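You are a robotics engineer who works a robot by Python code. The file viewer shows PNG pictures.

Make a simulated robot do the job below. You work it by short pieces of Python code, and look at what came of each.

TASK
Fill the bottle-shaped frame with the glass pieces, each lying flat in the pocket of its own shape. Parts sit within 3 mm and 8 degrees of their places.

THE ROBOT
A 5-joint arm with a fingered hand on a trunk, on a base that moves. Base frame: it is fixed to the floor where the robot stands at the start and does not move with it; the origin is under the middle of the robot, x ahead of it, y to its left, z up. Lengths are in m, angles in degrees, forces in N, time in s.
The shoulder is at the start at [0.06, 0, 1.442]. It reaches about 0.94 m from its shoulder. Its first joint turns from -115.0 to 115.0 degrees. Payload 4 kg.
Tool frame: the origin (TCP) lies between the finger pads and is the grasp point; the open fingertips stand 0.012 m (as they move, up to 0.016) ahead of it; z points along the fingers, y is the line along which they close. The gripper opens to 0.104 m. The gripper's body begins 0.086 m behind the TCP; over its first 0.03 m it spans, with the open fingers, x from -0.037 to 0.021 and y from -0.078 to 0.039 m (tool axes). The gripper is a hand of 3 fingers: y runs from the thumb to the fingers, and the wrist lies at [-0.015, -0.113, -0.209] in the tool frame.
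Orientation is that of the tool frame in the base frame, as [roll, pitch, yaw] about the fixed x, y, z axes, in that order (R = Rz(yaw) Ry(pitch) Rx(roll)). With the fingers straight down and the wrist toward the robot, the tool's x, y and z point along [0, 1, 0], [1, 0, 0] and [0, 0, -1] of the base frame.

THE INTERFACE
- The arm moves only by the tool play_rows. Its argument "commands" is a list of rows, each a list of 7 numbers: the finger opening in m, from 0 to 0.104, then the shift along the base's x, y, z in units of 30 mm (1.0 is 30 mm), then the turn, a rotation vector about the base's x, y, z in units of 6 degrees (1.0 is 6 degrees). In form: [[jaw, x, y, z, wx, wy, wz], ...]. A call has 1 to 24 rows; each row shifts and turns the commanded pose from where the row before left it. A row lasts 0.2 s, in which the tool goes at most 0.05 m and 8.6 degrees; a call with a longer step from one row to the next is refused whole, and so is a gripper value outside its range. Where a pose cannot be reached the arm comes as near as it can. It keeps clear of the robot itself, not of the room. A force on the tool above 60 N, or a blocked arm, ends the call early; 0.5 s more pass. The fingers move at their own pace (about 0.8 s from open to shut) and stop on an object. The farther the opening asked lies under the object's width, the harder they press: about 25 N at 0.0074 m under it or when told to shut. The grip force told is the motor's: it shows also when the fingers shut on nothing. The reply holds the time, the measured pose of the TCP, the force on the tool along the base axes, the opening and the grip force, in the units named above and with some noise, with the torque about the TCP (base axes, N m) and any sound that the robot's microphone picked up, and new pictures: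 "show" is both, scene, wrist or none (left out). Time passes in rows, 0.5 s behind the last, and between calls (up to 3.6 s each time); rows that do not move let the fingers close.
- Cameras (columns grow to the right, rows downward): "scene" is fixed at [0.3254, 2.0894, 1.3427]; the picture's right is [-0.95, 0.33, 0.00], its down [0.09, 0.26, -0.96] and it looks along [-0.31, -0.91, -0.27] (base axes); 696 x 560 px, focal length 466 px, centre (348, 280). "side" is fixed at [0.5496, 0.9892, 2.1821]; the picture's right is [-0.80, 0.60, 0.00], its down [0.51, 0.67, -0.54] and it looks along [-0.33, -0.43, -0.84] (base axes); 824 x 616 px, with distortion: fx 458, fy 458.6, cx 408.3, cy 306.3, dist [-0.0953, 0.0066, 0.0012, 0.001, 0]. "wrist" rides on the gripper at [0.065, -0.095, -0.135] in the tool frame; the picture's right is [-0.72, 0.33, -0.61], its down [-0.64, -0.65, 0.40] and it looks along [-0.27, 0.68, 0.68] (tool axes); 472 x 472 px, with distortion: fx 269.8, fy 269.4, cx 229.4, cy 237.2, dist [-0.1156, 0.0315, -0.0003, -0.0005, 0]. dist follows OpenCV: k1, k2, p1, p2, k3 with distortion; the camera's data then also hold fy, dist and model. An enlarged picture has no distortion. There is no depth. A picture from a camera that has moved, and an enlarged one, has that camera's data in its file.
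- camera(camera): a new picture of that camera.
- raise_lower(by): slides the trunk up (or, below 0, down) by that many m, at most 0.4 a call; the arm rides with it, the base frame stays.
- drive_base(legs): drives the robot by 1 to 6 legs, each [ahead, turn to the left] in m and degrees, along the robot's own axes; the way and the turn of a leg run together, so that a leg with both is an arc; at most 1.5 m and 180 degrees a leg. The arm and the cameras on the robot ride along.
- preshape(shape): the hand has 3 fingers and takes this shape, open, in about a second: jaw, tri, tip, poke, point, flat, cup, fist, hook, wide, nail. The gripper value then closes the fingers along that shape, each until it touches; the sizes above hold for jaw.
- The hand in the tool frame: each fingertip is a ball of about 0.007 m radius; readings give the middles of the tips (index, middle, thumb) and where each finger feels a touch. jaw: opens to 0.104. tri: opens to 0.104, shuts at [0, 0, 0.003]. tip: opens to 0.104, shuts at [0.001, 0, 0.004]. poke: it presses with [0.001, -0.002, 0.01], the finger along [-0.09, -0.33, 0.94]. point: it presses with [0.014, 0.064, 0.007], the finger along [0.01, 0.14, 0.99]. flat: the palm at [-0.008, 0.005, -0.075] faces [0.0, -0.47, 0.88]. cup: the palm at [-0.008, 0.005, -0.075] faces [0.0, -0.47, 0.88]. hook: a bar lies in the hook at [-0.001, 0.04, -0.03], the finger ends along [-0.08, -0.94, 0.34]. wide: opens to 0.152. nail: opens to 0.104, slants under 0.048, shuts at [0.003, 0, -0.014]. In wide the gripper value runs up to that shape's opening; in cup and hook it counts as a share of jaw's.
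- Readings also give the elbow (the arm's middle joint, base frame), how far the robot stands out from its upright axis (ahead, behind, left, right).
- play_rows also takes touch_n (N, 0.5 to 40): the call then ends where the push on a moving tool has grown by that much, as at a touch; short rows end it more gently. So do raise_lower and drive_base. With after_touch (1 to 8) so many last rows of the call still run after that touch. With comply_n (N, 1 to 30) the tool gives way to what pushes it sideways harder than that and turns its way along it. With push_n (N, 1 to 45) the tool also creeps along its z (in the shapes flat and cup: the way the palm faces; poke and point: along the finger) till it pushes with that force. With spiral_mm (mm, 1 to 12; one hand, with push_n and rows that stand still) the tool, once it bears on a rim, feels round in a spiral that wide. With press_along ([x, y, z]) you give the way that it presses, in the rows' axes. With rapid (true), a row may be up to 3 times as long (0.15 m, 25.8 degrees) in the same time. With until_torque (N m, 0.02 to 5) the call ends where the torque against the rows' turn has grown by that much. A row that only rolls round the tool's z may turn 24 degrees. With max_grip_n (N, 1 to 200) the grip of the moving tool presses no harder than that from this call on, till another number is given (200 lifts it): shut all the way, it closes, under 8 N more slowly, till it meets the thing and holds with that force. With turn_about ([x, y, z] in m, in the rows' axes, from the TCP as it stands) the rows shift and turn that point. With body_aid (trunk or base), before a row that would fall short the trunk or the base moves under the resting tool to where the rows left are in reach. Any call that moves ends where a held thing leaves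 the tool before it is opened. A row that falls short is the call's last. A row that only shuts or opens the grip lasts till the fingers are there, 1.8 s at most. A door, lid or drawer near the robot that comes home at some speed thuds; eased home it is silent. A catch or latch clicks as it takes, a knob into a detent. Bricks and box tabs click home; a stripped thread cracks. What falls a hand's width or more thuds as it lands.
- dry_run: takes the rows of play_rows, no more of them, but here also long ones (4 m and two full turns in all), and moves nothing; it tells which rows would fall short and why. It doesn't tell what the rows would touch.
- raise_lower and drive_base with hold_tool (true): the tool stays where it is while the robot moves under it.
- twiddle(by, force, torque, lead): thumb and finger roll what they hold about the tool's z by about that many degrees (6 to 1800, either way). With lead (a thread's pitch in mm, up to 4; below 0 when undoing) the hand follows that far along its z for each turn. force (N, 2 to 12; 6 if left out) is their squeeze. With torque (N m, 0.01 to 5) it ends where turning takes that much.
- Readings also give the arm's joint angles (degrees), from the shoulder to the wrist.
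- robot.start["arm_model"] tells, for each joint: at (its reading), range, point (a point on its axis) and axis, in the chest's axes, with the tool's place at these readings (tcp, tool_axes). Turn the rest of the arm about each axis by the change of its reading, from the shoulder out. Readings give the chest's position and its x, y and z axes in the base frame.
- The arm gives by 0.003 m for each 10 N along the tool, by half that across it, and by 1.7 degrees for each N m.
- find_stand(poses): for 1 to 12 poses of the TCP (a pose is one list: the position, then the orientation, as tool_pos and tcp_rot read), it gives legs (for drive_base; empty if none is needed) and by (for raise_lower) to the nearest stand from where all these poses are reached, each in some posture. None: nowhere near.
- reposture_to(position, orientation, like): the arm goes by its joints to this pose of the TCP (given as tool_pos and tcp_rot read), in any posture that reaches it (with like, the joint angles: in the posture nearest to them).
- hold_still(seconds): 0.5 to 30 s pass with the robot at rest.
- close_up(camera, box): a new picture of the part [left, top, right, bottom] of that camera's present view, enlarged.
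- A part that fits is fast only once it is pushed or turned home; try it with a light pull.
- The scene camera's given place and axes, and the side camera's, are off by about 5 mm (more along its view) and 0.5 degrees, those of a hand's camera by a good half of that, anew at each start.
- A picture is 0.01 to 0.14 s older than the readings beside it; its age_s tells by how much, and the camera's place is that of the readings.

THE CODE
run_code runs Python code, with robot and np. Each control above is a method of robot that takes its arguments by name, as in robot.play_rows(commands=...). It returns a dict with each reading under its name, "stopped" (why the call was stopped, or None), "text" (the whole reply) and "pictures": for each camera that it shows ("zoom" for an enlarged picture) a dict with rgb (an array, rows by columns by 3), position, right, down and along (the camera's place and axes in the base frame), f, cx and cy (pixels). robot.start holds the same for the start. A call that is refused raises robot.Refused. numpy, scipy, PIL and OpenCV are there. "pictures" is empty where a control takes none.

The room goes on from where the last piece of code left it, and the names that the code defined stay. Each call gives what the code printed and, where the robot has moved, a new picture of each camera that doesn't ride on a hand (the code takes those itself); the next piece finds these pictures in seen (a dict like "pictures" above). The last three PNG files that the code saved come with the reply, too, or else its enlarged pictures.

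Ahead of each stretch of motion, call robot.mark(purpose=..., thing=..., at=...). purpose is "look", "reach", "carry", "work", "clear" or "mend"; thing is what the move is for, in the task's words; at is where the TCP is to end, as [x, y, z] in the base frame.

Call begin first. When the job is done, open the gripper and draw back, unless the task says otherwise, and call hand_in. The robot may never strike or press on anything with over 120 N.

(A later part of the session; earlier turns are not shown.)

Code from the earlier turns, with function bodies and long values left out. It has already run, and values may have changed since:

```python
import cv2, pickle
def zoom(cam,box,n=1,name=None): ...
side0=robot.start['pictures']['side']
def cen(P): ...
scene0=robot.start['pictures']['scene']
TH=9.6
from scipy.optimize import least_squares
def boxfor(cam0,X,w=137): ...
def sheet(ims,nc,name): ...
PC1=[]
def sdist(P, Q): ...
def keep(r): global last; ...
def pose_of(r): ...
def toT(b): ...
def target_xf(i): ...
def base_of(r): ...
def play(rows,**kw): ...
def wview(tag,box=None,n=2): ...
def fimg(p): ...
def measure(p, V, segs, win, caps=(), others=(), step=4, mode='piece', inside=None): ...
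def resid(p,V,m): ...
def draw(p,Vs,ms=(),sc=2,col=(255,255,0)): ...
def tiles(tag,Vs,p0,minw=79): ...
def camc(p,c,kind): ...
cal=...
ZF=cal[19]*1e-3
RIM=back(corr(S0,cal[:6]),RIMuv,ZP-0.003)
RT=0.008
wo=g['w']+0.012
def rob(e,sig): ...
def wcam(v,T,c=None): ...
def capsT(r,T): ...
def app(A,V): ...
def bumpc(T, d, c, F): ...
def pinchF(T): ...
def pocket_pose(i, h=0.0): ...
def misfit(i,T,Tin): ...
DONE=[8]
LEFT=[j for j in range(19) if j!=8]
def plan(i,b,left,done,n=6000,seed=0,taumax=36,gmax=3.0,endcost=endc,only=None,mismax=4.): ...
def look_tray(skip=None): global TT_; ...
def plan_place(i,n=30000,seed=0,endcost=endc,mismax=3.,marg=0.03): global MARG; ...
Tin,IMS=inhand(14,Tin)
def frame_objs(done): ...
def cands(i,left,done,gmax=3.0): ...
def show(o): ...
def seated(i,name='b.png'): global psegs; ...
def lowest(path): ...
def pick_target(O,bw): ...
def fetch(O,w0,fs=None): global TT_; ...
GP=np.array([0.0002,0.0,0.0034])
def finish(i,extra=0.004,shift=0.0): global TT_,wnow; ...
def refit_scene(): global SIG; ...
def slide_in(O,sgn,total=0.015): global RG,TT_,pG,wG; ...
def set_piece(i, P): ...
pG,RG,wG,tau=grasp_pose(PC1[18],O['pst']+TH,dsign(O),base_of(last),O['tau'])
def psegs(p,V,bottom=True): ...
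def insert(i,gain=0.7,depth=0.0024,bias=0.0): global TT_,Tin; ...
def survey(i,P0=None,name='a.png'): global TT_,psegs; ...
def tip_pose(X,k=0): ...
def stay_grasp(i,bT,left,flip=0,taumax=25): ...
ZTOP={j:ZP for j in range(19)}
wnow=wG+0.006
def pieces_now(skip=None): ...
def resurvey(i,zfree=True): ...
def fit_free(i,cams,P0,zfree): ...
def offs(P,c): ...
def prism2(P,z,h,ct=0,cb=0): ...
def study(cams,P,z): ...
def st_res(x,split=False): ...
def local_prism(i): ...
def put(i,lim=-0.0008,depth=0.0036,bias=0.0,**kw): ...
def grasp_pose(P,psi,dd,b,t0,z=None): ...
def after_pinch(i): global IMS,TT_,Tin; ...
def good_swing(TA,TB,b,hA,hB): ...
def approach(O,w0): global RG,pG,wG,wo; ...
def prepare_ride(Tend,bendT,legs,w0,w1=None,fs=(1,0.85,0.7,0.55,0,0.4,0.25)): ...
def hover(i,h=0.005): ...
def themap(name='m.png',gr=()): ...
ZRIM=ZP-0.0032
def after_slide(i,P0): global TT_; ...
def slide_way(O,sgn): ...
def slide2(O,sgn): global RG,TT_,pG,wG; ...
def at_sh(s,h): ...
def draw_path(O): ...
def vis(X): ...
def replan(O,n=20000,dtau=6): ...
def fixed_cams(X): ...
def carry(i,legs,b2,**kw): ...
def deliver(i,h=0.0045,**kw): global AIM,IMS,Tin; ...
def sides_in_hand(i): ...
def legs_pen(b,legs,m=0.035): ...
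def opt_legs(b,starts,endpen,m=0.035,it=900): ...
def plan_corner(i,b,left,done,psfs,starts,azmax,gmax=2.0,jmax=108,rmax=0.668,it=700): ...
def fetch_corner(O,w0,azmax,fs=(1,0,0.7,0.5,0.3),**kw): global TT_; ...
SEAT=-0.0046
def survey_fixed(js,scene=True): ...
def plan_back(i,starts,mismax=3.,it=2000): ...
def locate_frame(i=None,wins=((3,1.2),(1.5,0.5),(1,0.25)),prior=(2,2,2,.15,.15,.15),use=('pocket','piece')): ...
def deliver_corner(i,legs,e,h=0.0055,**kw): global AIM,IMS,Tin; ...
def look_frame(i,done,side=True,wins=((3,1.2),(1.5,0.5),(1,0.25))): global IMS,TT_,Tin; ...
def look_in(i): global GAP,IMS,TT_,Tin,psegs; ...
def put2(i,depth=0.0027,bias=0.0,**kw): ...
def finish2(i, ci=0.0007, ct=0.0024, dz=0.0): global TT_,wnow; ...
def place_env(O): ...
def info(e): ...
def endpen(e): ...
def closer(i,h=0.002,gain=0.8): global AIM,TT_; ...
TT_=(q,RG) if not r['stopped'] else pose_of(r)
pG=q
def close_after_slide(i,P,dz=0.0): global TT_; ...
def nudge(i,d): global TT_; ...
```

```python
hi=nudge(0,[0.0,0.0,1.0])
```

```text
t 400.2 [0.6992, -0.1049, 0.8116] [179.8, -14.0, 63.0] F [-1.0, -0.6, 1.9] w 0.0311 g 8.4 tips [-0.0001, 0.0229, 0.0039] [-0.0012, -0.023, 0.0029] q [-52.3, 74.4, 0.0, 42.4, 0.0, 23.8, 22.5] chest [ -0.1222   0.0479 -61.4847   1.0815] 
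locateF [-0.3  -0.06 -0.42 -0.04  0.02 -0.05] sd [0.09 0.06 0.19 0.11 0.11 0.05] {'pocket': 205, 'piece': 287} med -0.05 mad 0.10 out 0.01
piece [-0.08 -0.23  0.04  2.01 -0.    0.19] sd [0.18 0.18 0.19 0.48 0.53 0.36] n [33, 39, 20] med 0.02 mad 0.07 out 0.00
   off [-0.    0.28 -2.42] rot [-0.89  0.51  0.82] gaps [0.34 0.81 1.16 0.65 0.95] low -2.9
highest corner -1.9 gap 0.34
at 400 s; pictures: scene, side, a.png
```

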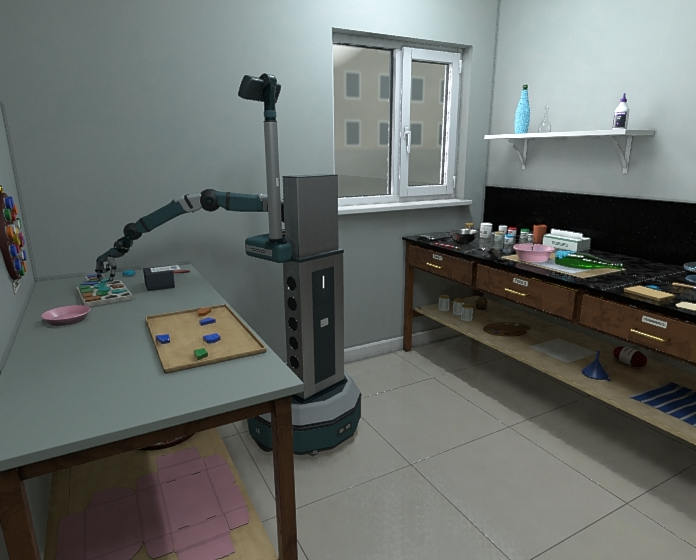

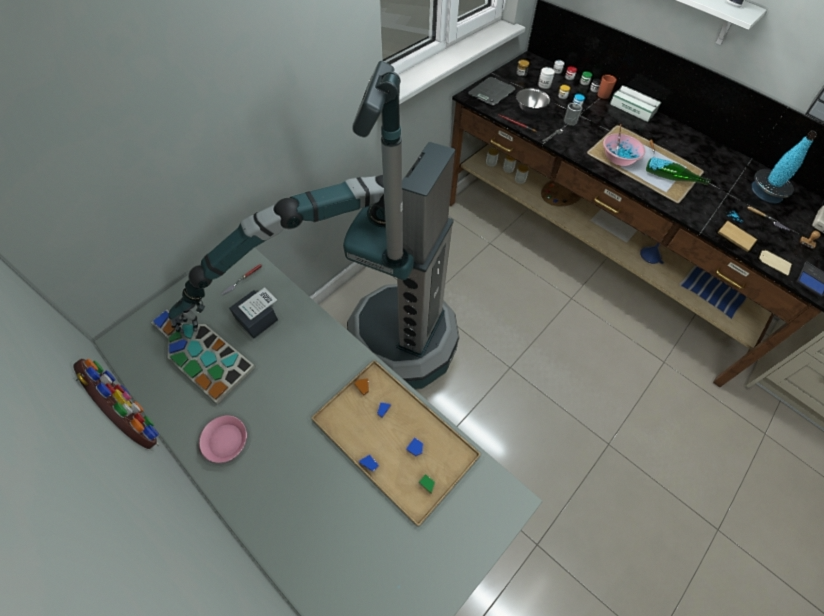

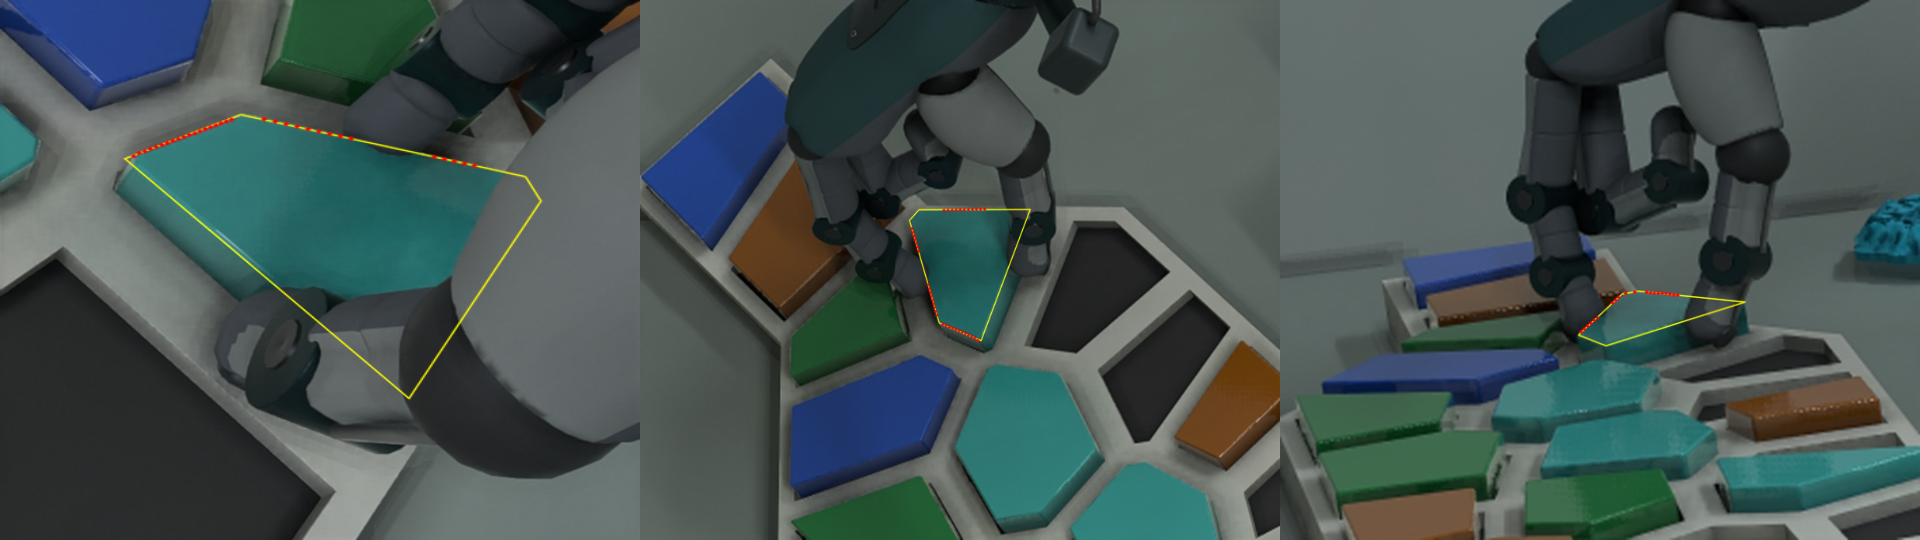

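```python
finish2(0,ci=0.0008)
def survey(i,P0=None,name='a.png'):
    global TT_
    T=locate_frame();TT_=T;v=wview('s')
    P0=P0 or pocket_pose(i,SEAT);z=tiles('s',{i:app(P0,local_prism(i))},wcam(v,T))
    cams=[wcam(x,T) for x in z if fimg(x) is not None]+[camc(zoom('side',boxfor(side0,P0[0],60),n=2),cal,'side'),camc(zoom('scene',boxfor(scene0,P0[0],45),n=2),cal,'scene')]
    for c_ in cams: fimg(c_)
    VL=local_prism(i);caps=capsT(last,T);d=np.zeros(6)
    for winmm,sig in((3,1),(1.5,0.4),(1,0.25)):
        V=app(bumpc(P0,d,P0[0],np.eye(3)),VL);MS=[measure(pp,V,psegs(pp,V,False),max(2,winmm*1e-3*pp['f']/np.linalg.norm(V[0]-pp['position'])),caps) for pp in cams]
        raw=lambda d:np.concatenate([resid(pp,app(bumpc(P0,d,P0[0],np.eye(3)),VL),m) for pp,m in zip(cams,MS) if len(m)])
        d=least_squares(lambda d:np.r_[rob(raw(d),sig),d/[2,2,3,6,6,3]],d).x
    P=bumpc(P0,d,P0[0],np.eye(3));V=app(P,VL);n=len(V)//2
    misfit(i,P,(np.zeros(3),np.eye(3)));print('underside heights',((V[n:,2]-ZF)*1e3).round(1),'mad %.2f'%np.median(np.abs(raw(d))))
    sheet([cv2.resize(draw(pp,[V[:n]],[m],sc=1),(640,540)) for pp,m in zip(cams,MS)],3,name);return P
survey_fixed([0,4],scene=False);P=survey(0)
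bT=toT(base_of(last));oo=[]
for s in (1,2): oo+=plan(13,bT,LEFT,DONE,n=25000,seed=s,taumax=36,gmax=2.5)
oo.sort(key=lambda x:x['cost'])
for x in oo[:4]: show(x);place_env(x)
```

```text
sides 18.6 16.0 open 37.9 shift 0.5
t 402.5 [0.6988, -0.1056, 0.8791] [179.7, -14.0, 63.0] F [-0.2, 0.4, -0.1] w 0.0401 g 0.0 tips [0.0, 0.0259, 0.0038] [-0.0002, -0.0267, 0.0032] q [-52.3, 67.4, 0.0, 44.8, 0.0, 28.2, 22.6] chest [ -0.1221   0.0479 -61.4847   1.0815] 
seated? shift [-0.1  0.5  0.6] tilt [0.1 0.1 0.4] [53, 32]
0 [-0.13  0.43  0.33] [65] mad 0.04
4 [0.29 0.35 0.92] [58] mad 0.03
locateF [-0.12  0.34 -0.49 -0.08  0.11 -0.04] sd [0.15 0.15 0.19 0.1  0.11 0.04] {'pocket': 191, 'piece': 433} med -0.06 mad 0.08 out 0.00
   off [-0.21  0.55 -4.45] rot [-0.23 -0.22  0.54] gaps [0.15 1.02 1.52 1.02 0.93] low -4.5
underside heights [-4.5 -4.4 -4.2 -4.2 -4.3] mad 0.08
p13 cost 12.1 g 2.3(a19 off4 vm8 cl4) tau -14 flip 0 psf 18 az 48/1 rho 0.49/0.49 mis 0.0 [[0.11, 15.95]] [ -0.06  -0.03 -55.14] [[0.12, -5.55]] [  0.    -0.13 -60.69]
      room index/thumb [ 0.1 36.7]
      pick q [-103.   47.  102.   -7.  -22.] place q [-61.  45. 102.  -6. -22.] tilt -0.0 box/wall [0.037 0.243] [0.322 0.533]
p13 cost 12.1 g 2.3(a19 off4 vm8 cl4) tau -14 flip 0 psf 18 az 48/1 rho 0.49/0.51 mis 0.2 [[0.11, 14.95]] [ -0.06  -0.03 -56.13] [[0.11, -11.42]] [ -0.01  -0.13 -67.56]
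      room index/thumb [ 0.1 36.7]
      pick q [-104.   47.  101.   -7.  -22.] place q [-68.  48.  97.  -4. -22.] tilt -0.1 box/wall [0.037 0.243] [0.322 0.533]
p13 cost 12.4 g 2.4(a22 off4 vm10 cl5) tau -15 flip 0 psf 15 az 43/-4 rho 0.47/0.53 mis 0.0 [[0.05, 17.18]] [ -0.09   0.02 -53.91] [[0.11, -11.76]] [ -0.03  -0.08 -65.67]
      room index/thumb [ 0.1 38. ]
      pick q [-97.  45. 106. -10. -24.] place q [-62.  50.  92.  -2. -24.] tilt -0.0 box/wall [0.035 0.248] [0.33  0.533]
p13 cost 12.5 g 2.3(a19 off4 vm8 cl4) tau -17 flip 0 psf 18 az 45/-3 rho 0.48/0.52 mis 0.0 [[0.07, 13.74]] [ -0.08   0.01 -57.34] [[0.11, -5.11]] [ -0.03  -0.09 -62.46]
      room index/thumb [ 0.1 36.7]
      pick q [-102.   46.  105.  -10.  -26.] place q [-60.  49.  95.  -4. -26.] tilt -0.0 box/wall [0.032 0.249] [0.328 0.533]
at 403 s; pictures: scene, side, b.png, a.png
```

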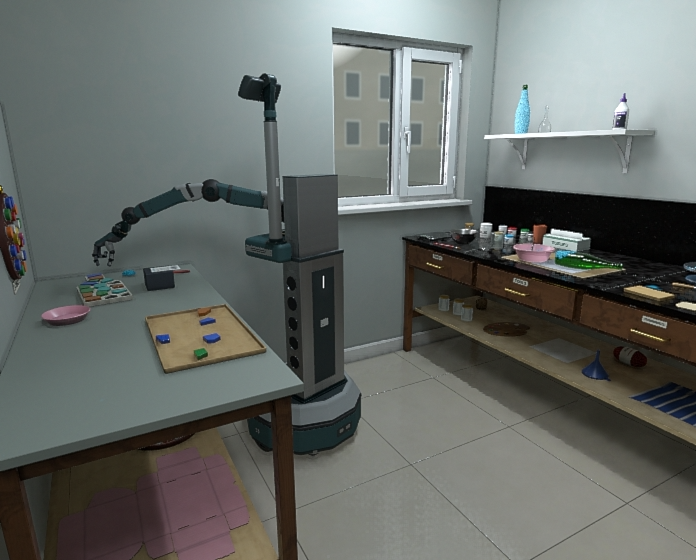

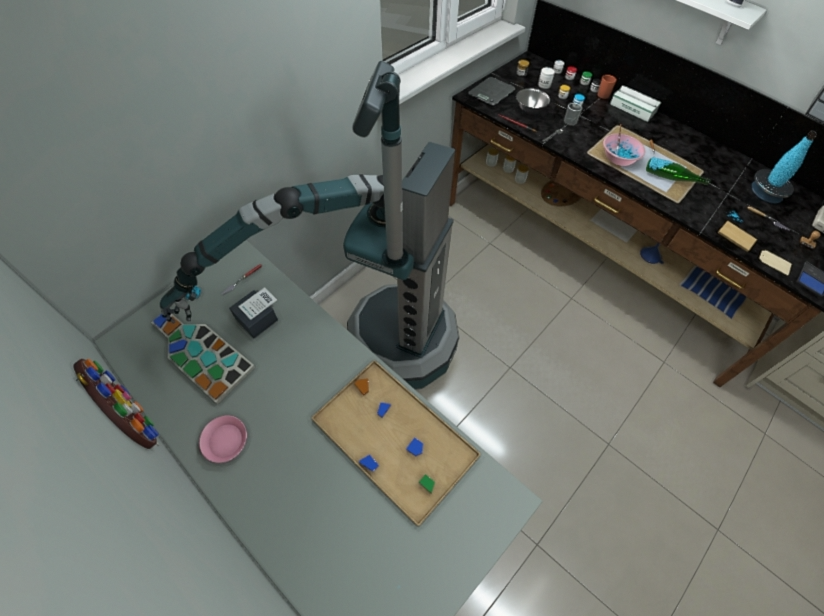

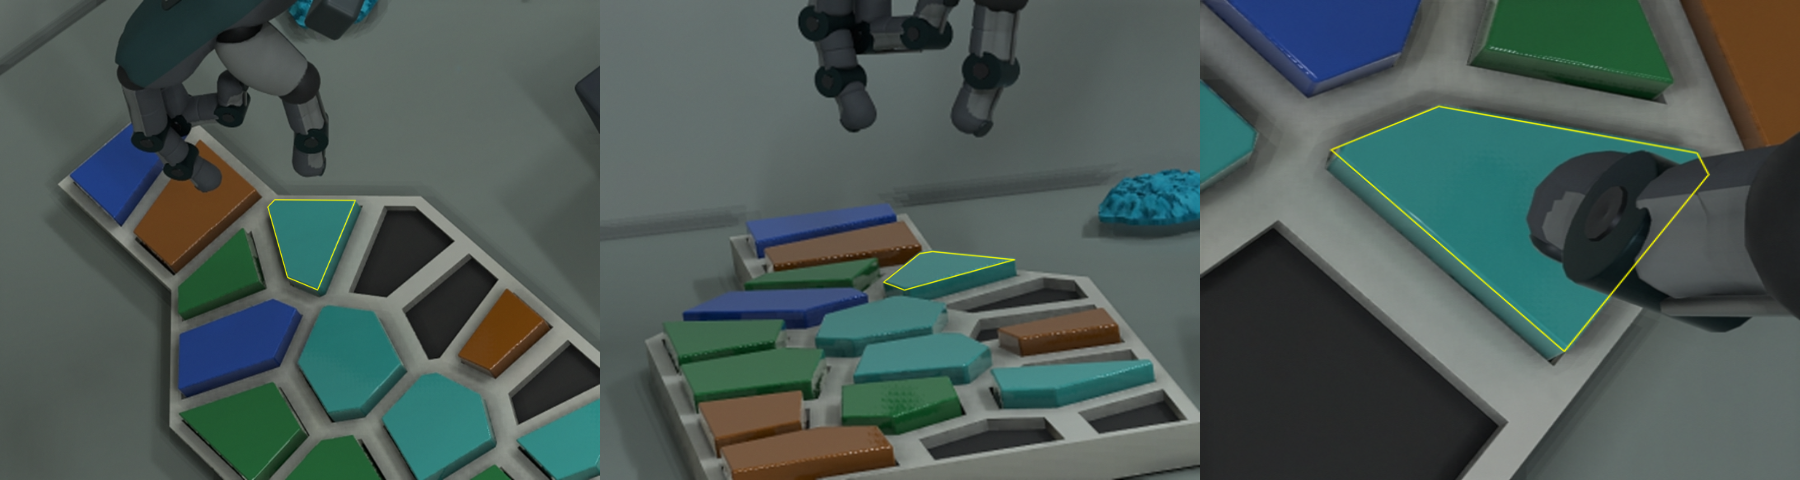

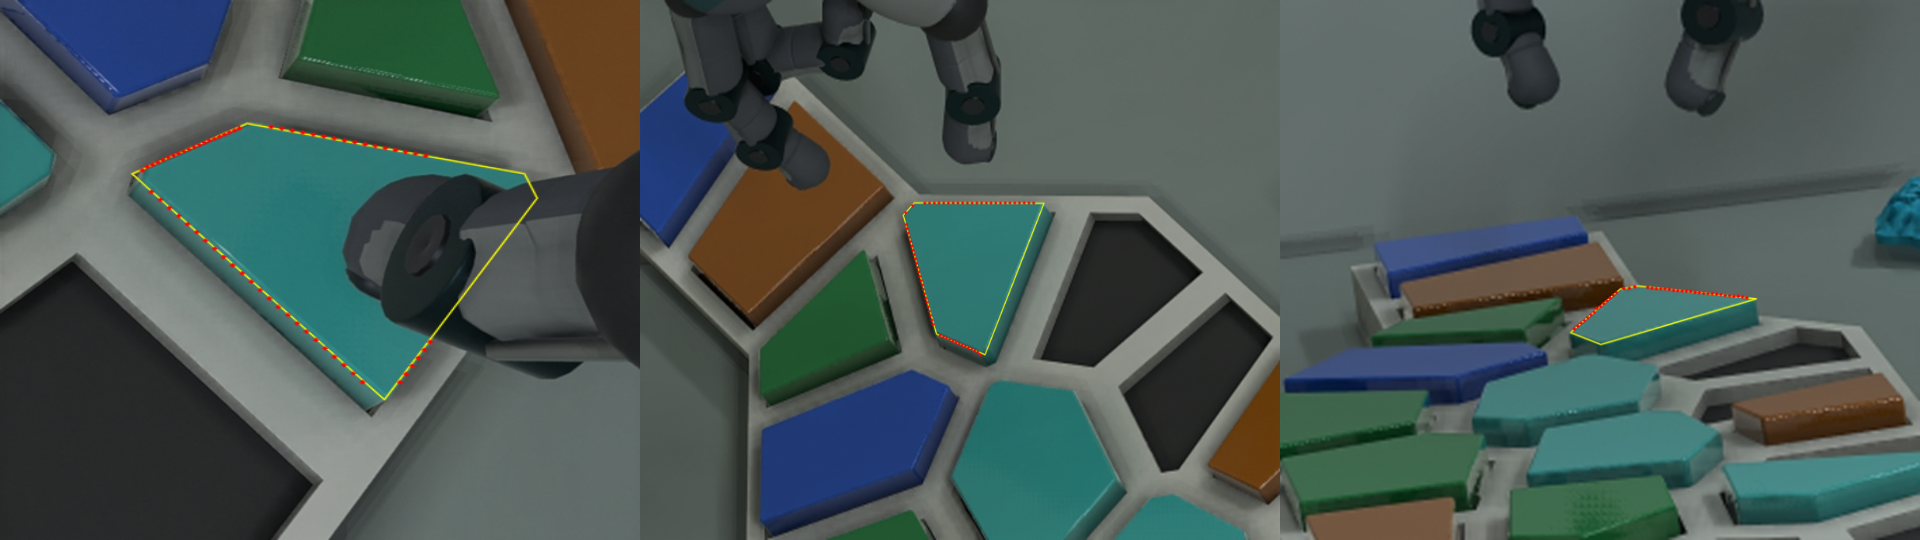

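```python
o2=[]
for s in (1,2): o2+=plan(13,bT,LEFT,DONE,n=25000,seed=s,taumax=36,gmax=2.5,only=lambda g:(g['al']+target_xf(13)[0]-TH+110)%180-110<0)
o2.sort(key=lambda x:x['cost'])
for x in o2[:4]: show(x);place_env(x)
themap(gr=[(13,oo[0]['g']),(13,o2[0]['g'])])
```

```text
p13 cost 13.6 g 1.3(a19 off0 vm18 cl19) tau 20 flip 0 psf -72 az -0/-48 rho 0.65/0.65 mis 0.0 [[-0.48, 64.16]] [-0.47  0.35 -6.92] [[0.5, 16.95]] [ 0.03  0.37 10.02]
      room index/thumb [ 0.1 27.5]
      pick q [-7. 71. 53. 15. 31.] place q [58. 69. 54. 15. 31.] tilt -0.0 box/wall [0.051 0.222] [0.337 0.52 ]
p13 cost 13.6 g 1.3(a19 off0 vm18 cl19) tau 19 flip 0 psf -72 az -1/-48 rho 0.62/0.66 mis -0.7 [[-0.46, 53.84]] [ -0.43   0.37 -17.25] [[0.47, 33.07]] [ 0.03  0.37 15.82]
      room index/thumb [ 0.1 27.5]
      pick q [-16.  64.  66.   8.  30.] place q [64. 71. 50. 17. 31.] tilt 0.5 box/wall [0.051 0.223] [0.338 0.52 ]
p13 cost 13.6 g 1.3(a19 off0 vm18 cl19) tau 22 flip 0 psf -72 az 2/-46 rho 0.60/0.61 mis 0.0 [[-0.42, 61.38]] [-0.42  0.33 -9.7 ] [[0.45, 18.69]] [0.03 0.32 8.99]
      room index/thumb [ 0.1 27.5]
      pick q [-12.  62.  72.   4.  34.] place q [55. 63. 68.  7. 34.] tilt 0.0 box/wall [0.047 0.222] [0.334 0.52 ]
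p13 cost 13.6 g 1.4(a20 off0 vm17 cl20) tau 18 flip 0 psf -69 az 1/-47 rho 0.60/0.64 mis 0.0 [[-0.43, 55.91]] [ -0.41   0.35 -15.17] [[0.45, 29.03]] [ 0.03  0.34 13.86]
      room index/thumb [ 0.1 28.9]
      pick q [-16.  62.  72.   6.  29.] place q [60. 67. 59. 14. 29.] tilt 0.0 box/wall [0.053 0.222] [0.339 0.519]
at 403 s; pictures: m.png
```

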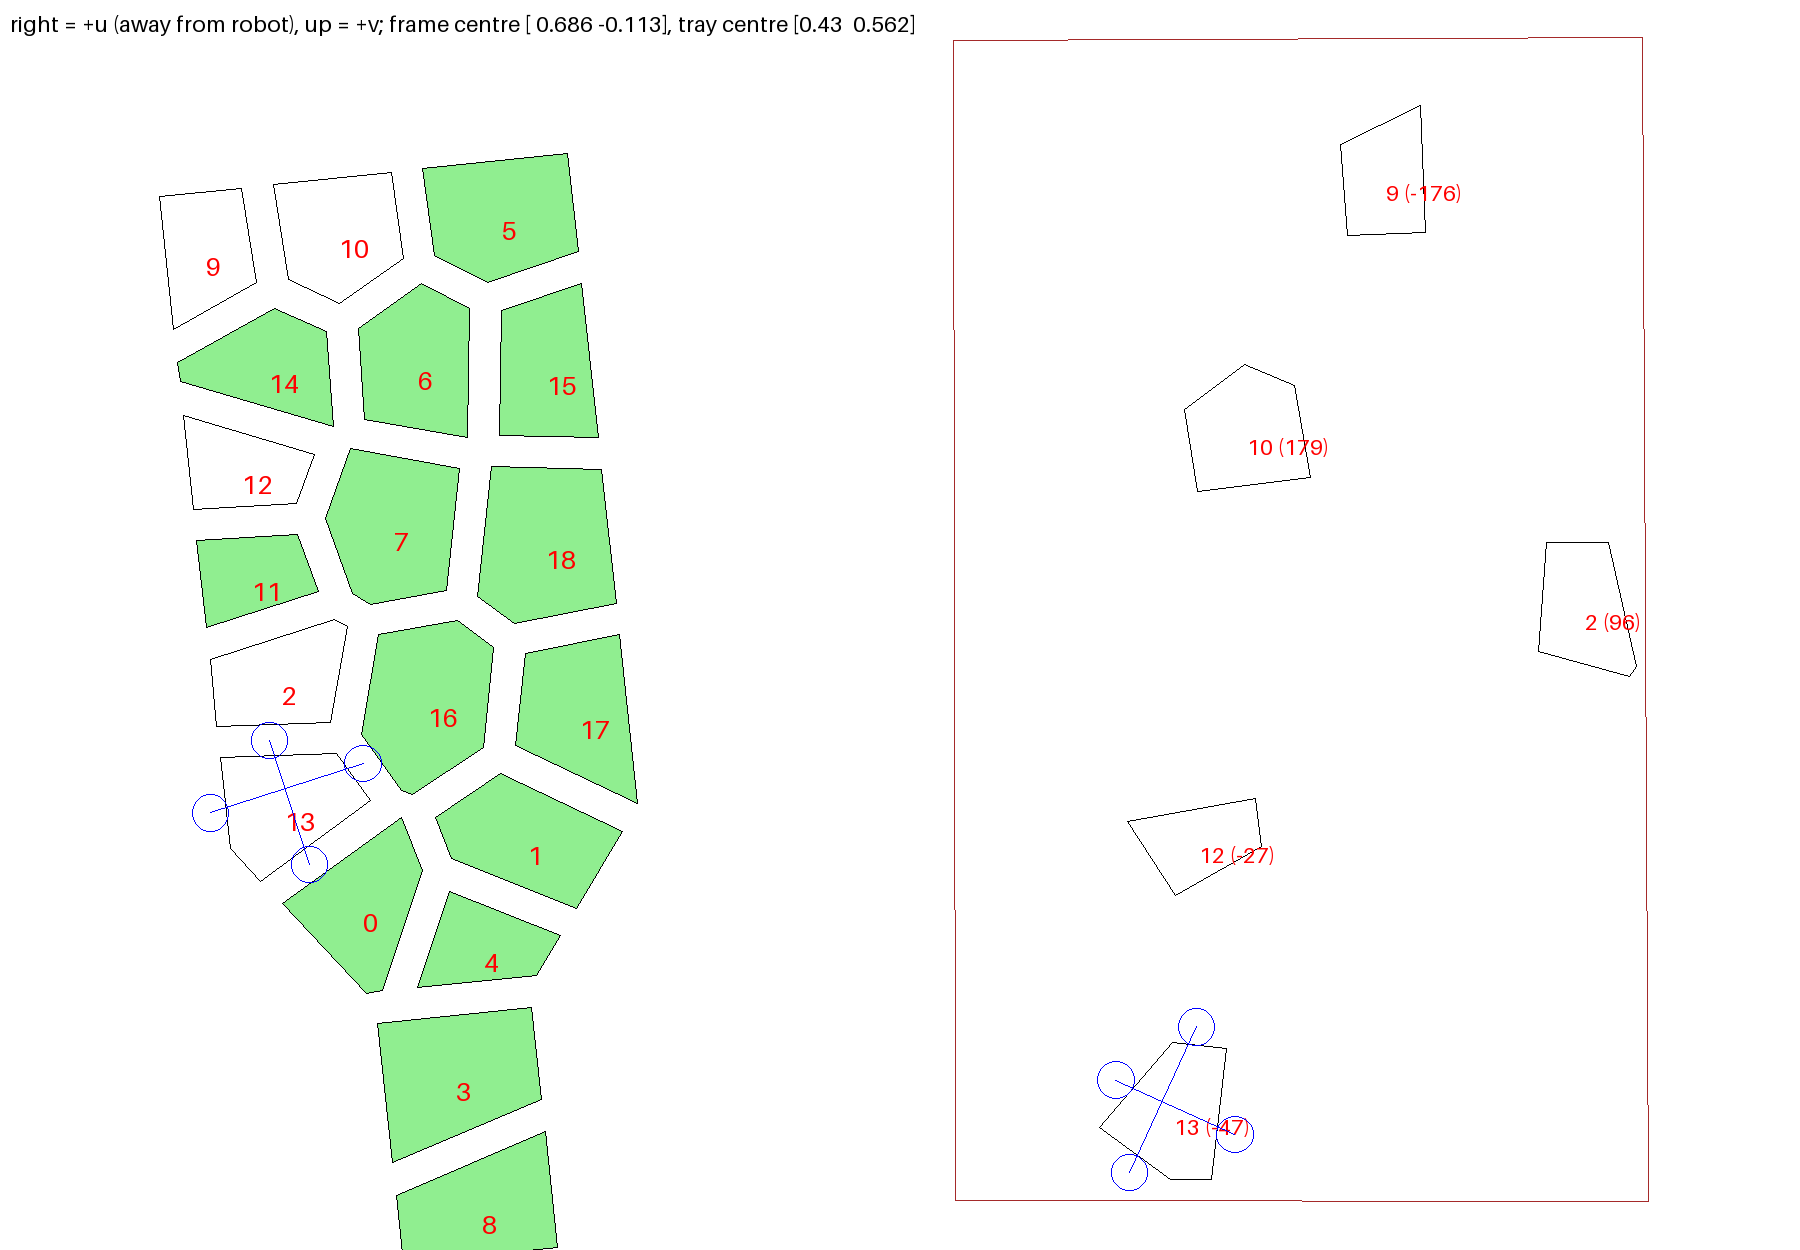

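```python
O=oo[1];O['cl']=0.005
fetch(O,wnow)
e=pinchF((pG,RG))[:,0];G0=pG+RG@GP;Bt=G0-e*(wo/2+RT);print('thumb to rim',-sdist(RIM,Bt[None,:2])[0]*1e3,'to piece',sdist(PC1[13],Bt[None,:2])[0]*1e3,wo,wG)
```

```text
ride as is, box 0.11 wall 0.13
t 404.1 [0.7726, 0.0259, 0.879] [179.7, -14.1, 77.9] F [-0.5, -0.6, -0.3] w 0.0404 g 0.1 tips [0.0, 0.0259, 0.0038] [-0.0002, -0.0267, 0.0032] q [-52.3, 67.3, 0.0, 45.0, 0.0, 28.1, 22.6] chest [ -0.0611  -0.0363 -46.6248   1.0819] 
   landed [ -0.066  -0.026 -56.225] error [-1.  3.] -0.1 clear 0.105
grasp tau -13.8 w 47.6 open 54.6 [-104.   47.  101.   -7.  -22.]
   q min [-104.   41.   45.   -6.  -22.] max [-52.  67. 102.  28.  23.] box 0.157 wall 0.135 every row is in reach
t 408.1 [0.3093, 0.4342, 0.8137] [-179.8, 13.7, 164.7] F [-0.7, 0.2, -0.2] w 0.0533 g 0.1 tips [0.0001, 0.0343, 0.0041] [-0.0001, -0.0354, 0.0032] q [-103.9, 44.7, 0.0, 101.6, 0.0, -5.3, -22.1] chest [ -0.0613  -0.0362 -46.6532   1.0819] 
   read-aim [ 0.76 -0.78 -2.08] [-0.16  0.17 -0.35]
locate [-0.   -0.21  0.64 -0.04  0.02  0.05] sd [0.34 0.31 0.37 0.07 0.08 0.08] n 146 med 0.08 mad 0.10 out 0.01
   true-aim [ 0.86 -0.61 -1.88]
thumb to rim [6.7626] to piece [11.4264] 0.054640488912488704 0.047640488912488704
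at 408 s; pictures: scene, side, a.png
```

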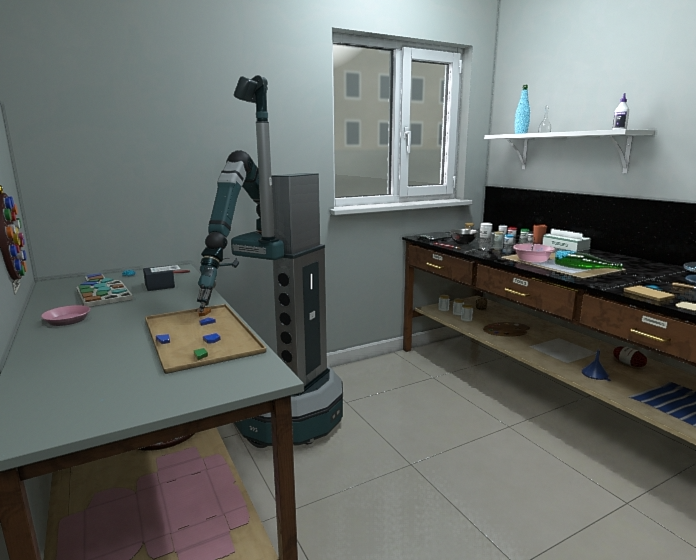

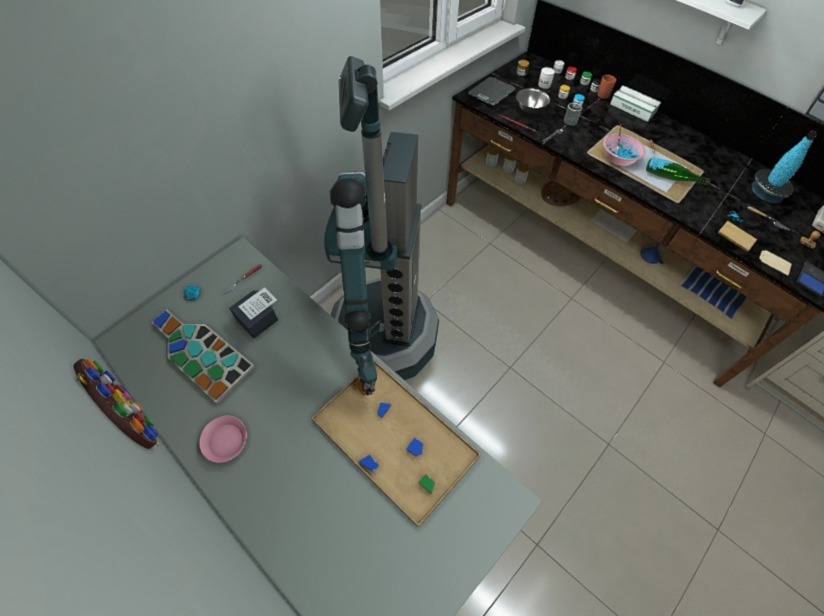

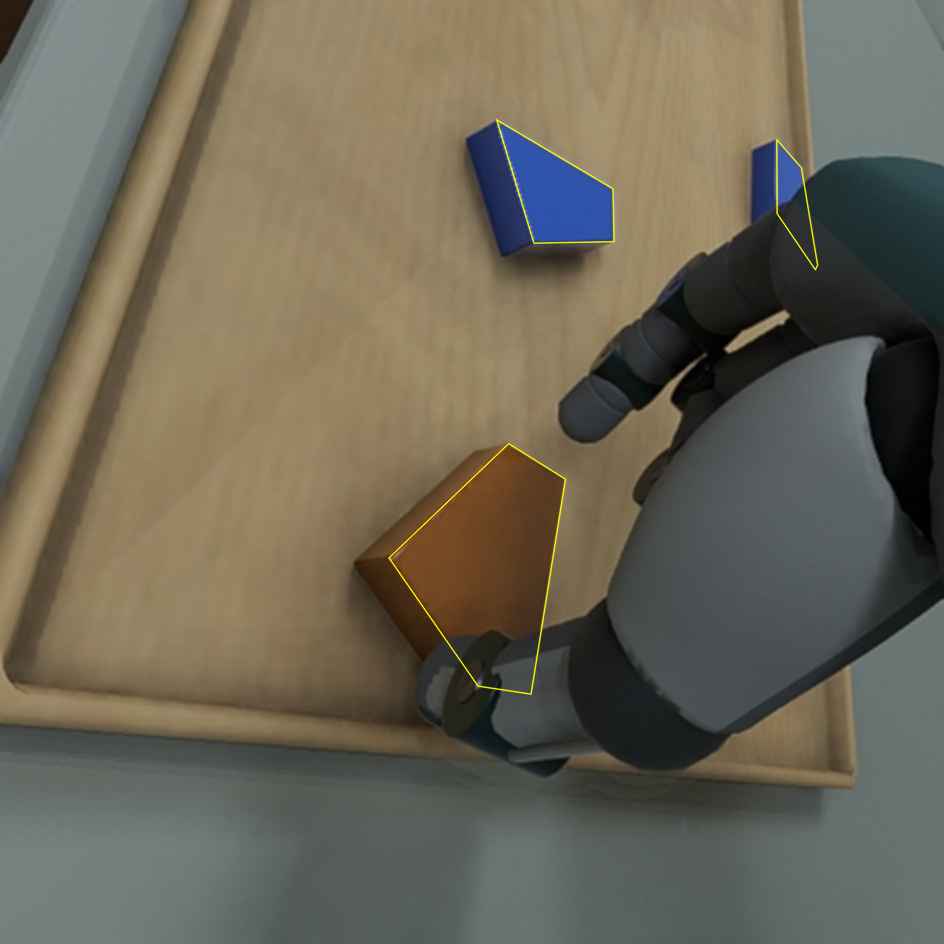

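```python
p00=pG.copy()
q=p00+e*0.0018+[0,0,0.0075];d=q-TT_[0];d[:2]*=0.9;d[2]-=0.0008;print((d*1e3).round(1))
rows=[[wo,*map(float,d*np.array([1,1,0.5])/0.03),0,0,0],[wo,*map(float,d*np.array([0,0,0.5])/0.03),0,0,0]]
r=play(rows,touch_n=3);TT_=(q,RG);TT_,_=look_tray();print(r.get('touch'))
Gn=TT_[0]+TT_[1]@GP;Bt=Gn-e*(wo/2+RT);print('h',(Gn[2]-ZRIM)*1e3,'thumb to rim',-sdist(RIM,Bt[None,:2])[0]*1e3,'to piece',sdist(PC1[13],Bt[None,:2])[0]*1e3)
q=p00+e*0.0022+[0,0,-0.0002];d=q-TT_[0];print((d*1e3).round(1))
rows=[[wo,*map(float,d*np.array(k)/0.03),0,0,0] for k in((0.6,0.6,0.35),(0.4,0.4,0.4),(0,0,0.25))]
r=play(rows,touch_n=3);TT_=(q,RG) if not r['stopped'] else pose_of(r);print(r.get('touch'));pG=q
P=after_slide(13,(np.r_[cen(PC1[13]),ZTOP[13]],np.eye(3)))
```

```text
[-0.4  2.1 -7.4]
t 408.8 [0.3078, 0.4372, 0.8072] [-179.9, 13.6, 164.8] F [0.4, 1.1, -0.1] w 0.0533 g 0.1 tips [0.0001, 0.0343, 0.0041] [-0.0001, -0.0354, 0.0032] q [-104.1, 45.7, 0.0, 101.1, 0.0, -5.8, -21.9] chest [ -0.0613  -0.0361 -46.6491   1.0819] 
locate [ 1.25 -0.43  0.16 -0.1   0.05  0.02] sd [0.36 0.34 0.38 0.07 0.09 0.08] n 137 med 0.06 mad 0.11 out 0.00
   true-aim [-0.53 -0.02  0.36]
None
h 9.761013123205764 thumb to rim [8.4588] to piece [9.9415]
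[ 0.6  0.4 -8.1]
t 409.9 [0.3085, 0.4384, 0.8006] [-179.8, 13.6, 164.8] F [0.2, -0.5, 0.8] w 0.0533 g 0.0 tips [0.0001, 0.0343, 0.0041] [-0.0001, -0.0354, 0.0032] q [-104.0, 46.8, 0.0, 100.5, 0.0, -6.3, -22.0] chest [ -0.0613  -0.036  -46.6532   1.0819] 
None
locate [ 0.48 -0.71 -0.44 -0.02  0.02 -0.02] sd [0.43 0.53 0.48 0.08 0.09 0.09] n 97 med 0.02 mad 0.04 out 0.00
   true-aim [ 0.2   0.57 -0.03]
piece [ 0.24 -0.05 -0.34  0.09  0.19  0.24] sd [0.16 0.12 0.12 0.33 0.31 0.47] n [61, 39, 45] med -0.03 mad 0.09 out 0.03
hand-aim [ 0.2   0.57 -0.03] moved [0.14 0.25] turned 0.2
at 410 s; pictures: scene, side, c.png
```

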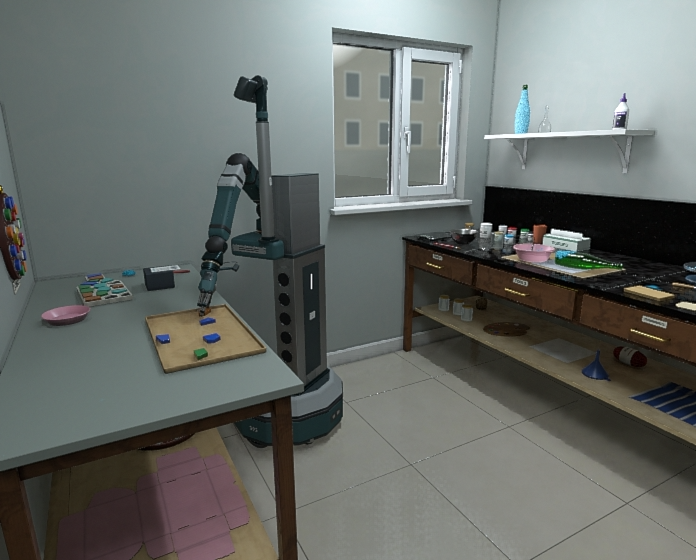

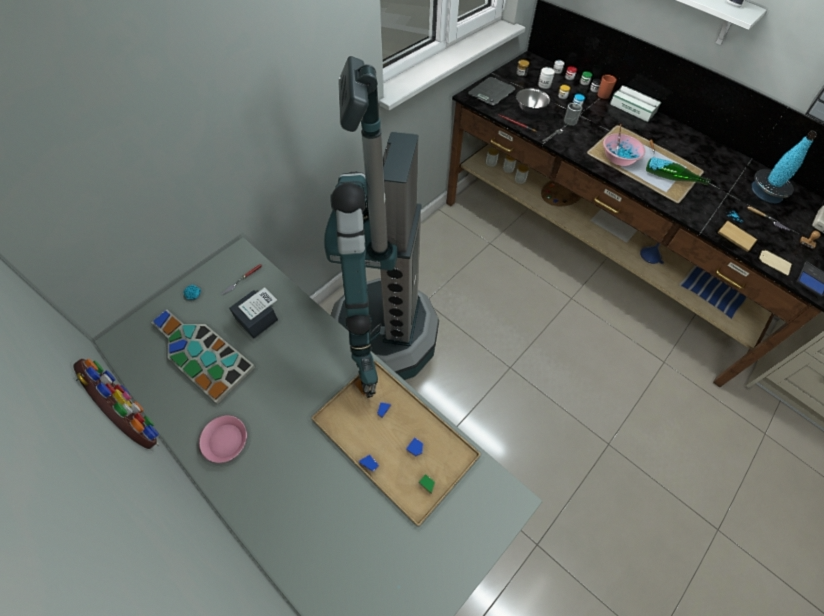

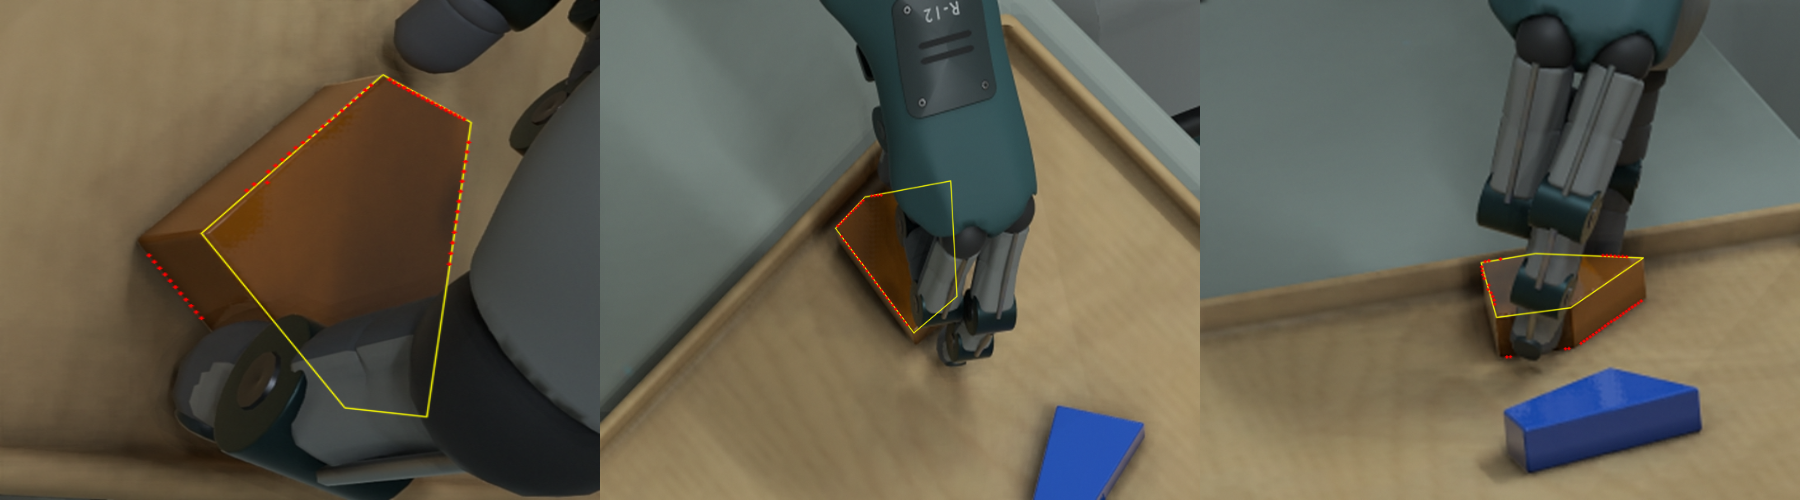

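```python
close_after_slide(13,P,0.0);print(last['width'],wG)
```

```text
piece will move [0.6 2.4] line off centre 6.1 w 47.7
t 411.2 [0.3086, 0.4382, 0.8008] [-179.9, 13.6, 164.8] F [-0.1, 0.4, -1.0] w 0.0433 g 8.3 tips [0.0001, 0.0279, 0.0043] [0.0005, -0.0279, 0.0028] q [-104.0, 46.8, 0.0, 100.6, 0.0, -6.4, -22.0] chest [ -0.0614  -0.036  -46.6451   1.0819] 
   touch [[-0.0009, 0.0243, 0.0036], None, [-0.0014, -0.0241, 0.0037]]
locate [ 0.57 -0.74 -0.52 -0.05  0.02 -0.02] sd [0.43 0.53 0.48 0.08 0.09 0.09] n 97 med 0.03 mad 0.04 out 0.01
   true-aim [ 0.17 -0.16  0.13]
piece [ 0.61 -0.18 -0.25  0.    0.24 -1.23] sd [0.17 0.12 0.12 0.36 0.28 0.46] n [49, 37, 53] med -0.07 mad 0.09 out 0.04
   pinch height over underside 10.8
0.0433 0.047640488912488704
at 411 s; pictures: scene, side, c.png
```

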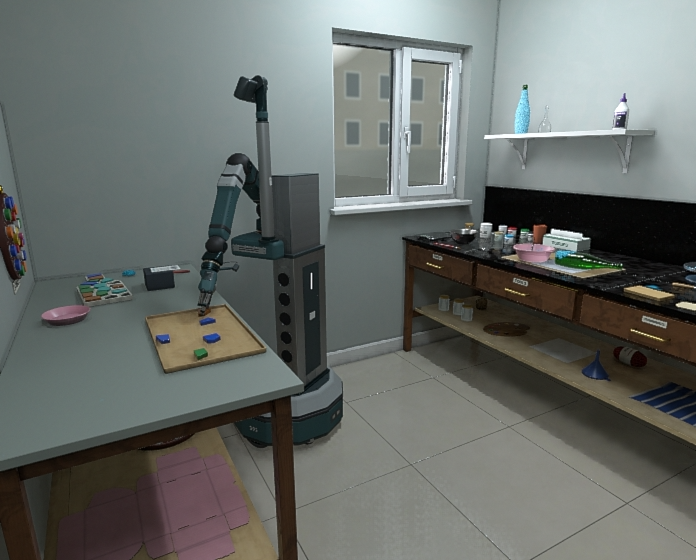

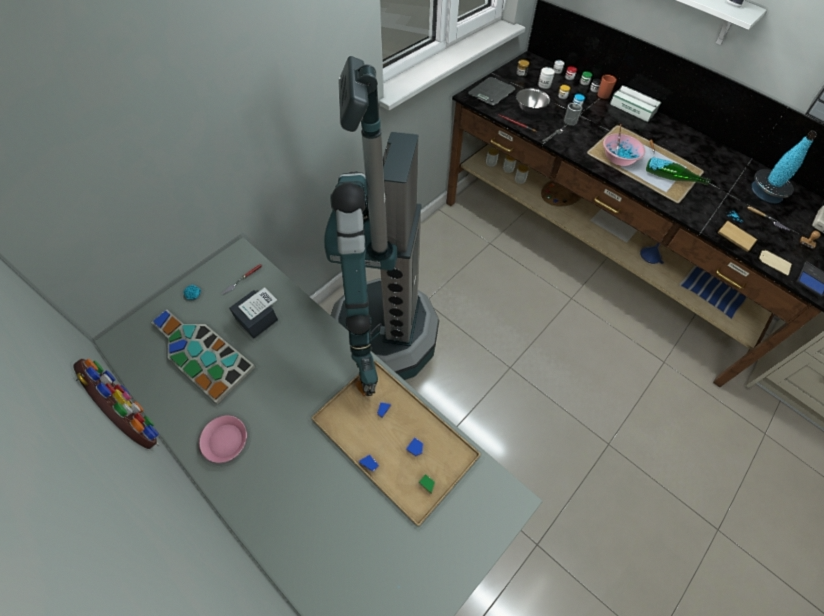

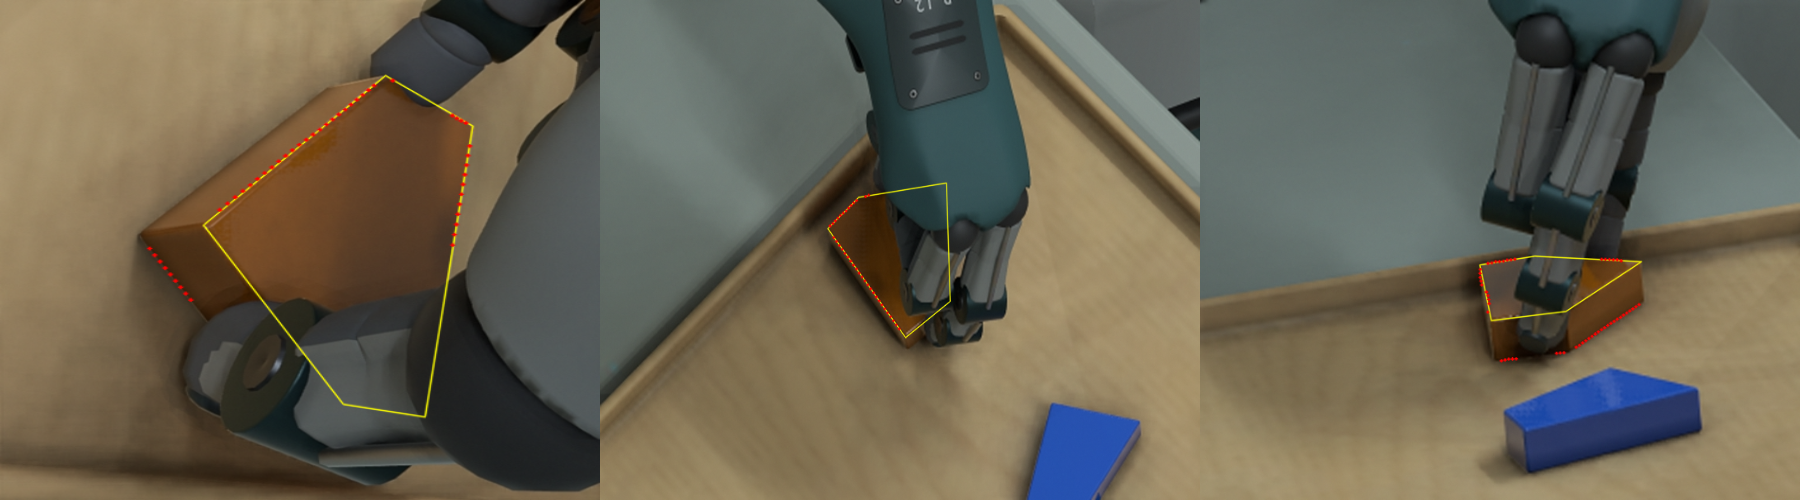

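```python
g_,low=deliver(13,h=0.0052)
```

```text
place plan cost 2.0 az 1.3 rho 0.50 mis 0.0 [[0.13, -8.13]] [ -0.002  -0.138 -64.375] clear 0.030
ride f 1 z 0.93 box 0.06 wall 0.24
   q min [-104.   32.  100.   -7.  -22.] max [-66.  47. 102.   8. -22.] box 0.067 wall 0.326 every row is in reach
t 414.1 [0.5636, 0.1241, 0.9302] [179.6, 13.8, 126.5] F [-0.2, -0.4, -0.8] w 0.0434 g 8.0 tips [-0.0005, 0.0289, 0.0043] [0.0014, -0.0289, 0.0035] q [-65.8, 32.0, 0.0, 100.6, 0.0, 7.9, -22.2] chest [ -0.0614  -0.036  -46.6491   1.0819] 
   read-aim [0.16 1.44 0.2 ] [ 0.05 -0.36  0.23]
t 415.9 [0.6619, -0.0677, 0.9296] [179.6, 14.1, 118.5] F [1.6, 0.0, -0.8] w 0.0434 g 7.6 tips [-0.0003, 0.0284, 0.004] [0.0014, -0.0289, 0.0035] q [-65.7, 32.0, 0.0, 100.7, 0.0, 7.9, -22.3] chest [  0.02    -0.1341 -54.9146   1.0808] 
   landed [ -0.003  -0.136 -64.515] error [-0.  2.] -0.1 clear 0.033
locateF [ 0.31 -0.12 -0.03 -0.04  0.11 -0.13] sd [0.18 0.14 0.16 0.05 0.07 0.03] {'pocket': 261, 'piece': 487} med -0.01 mad 0.06 out 0.01
   true-aim [ 0.44 -0.49 -0.11] [-0.02  0.17 -0.16]
piece [ 0.22 -0.27 -0.59  1.07 -0.33 -0.52] sd [0.2  0.17 0.15 0.4  0.38 0.53] n [49, 38, 54] med 0.00 mad 0.11 out 0.04
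   off [  0.49  -0.03 115.95] rot [ 0.8  -0.12 -0.33] gaps [0.99 1.35 1.16 0.45 0.6 ] low 115.7
tilt 0.6 [-66.  45. 100.  -4. -23.]
   q min [-66.  32. 100.  -4. -23.] max [-66.  45. 101.   8. -22.] box 0.045 wall 0.242 every row is in reach
t 417.7 [0.6616, -0.067, 0.8199] [-179.9, 14.0, 118.8] F [-0.3, 0.0, -0.9] w 0.0434 g 8.2 tips [-0.0003, 0.0284, 0.004] [0.0014, -0.0289, 0.0035] q [-65.8, 44.7, 0.0, 100.4, 0.0, -4.2, -22.6] chest [  0.02    -0.1342 -54.9146   1.0808] 
   read-aim [0.08 0.68 1.  ] [ 0.16 -0.09  0.01]
locateF [ 0.03 -0.39 -0.58 -0.08  0.13 -0.02] sd [0.12 0.07 0.1  0.03 0.05 0.04] {'pocket': 284, 'piece': 381} med -0.04 mad 0.06 out 0.01
   true-aim [0.31 0.7  0.47] [ 0.08  0.01 -0.05]
piece [ 0.14 -0.19 -0.04  0.11  0.06 -0.17] sd [0.18 0.16 0.13 0.36 0.36 0.5 ] n [49, 32, 57] med -0.01 mad 0.07 out 0.00
   off [0.46 0.65 5.6 ] rot [ 0.67  0.39 -0.21] gaps [0.36 1.53 1.7  1.   0.15] low 5.4
at 418 s; pictures: scene, side, a.png
```

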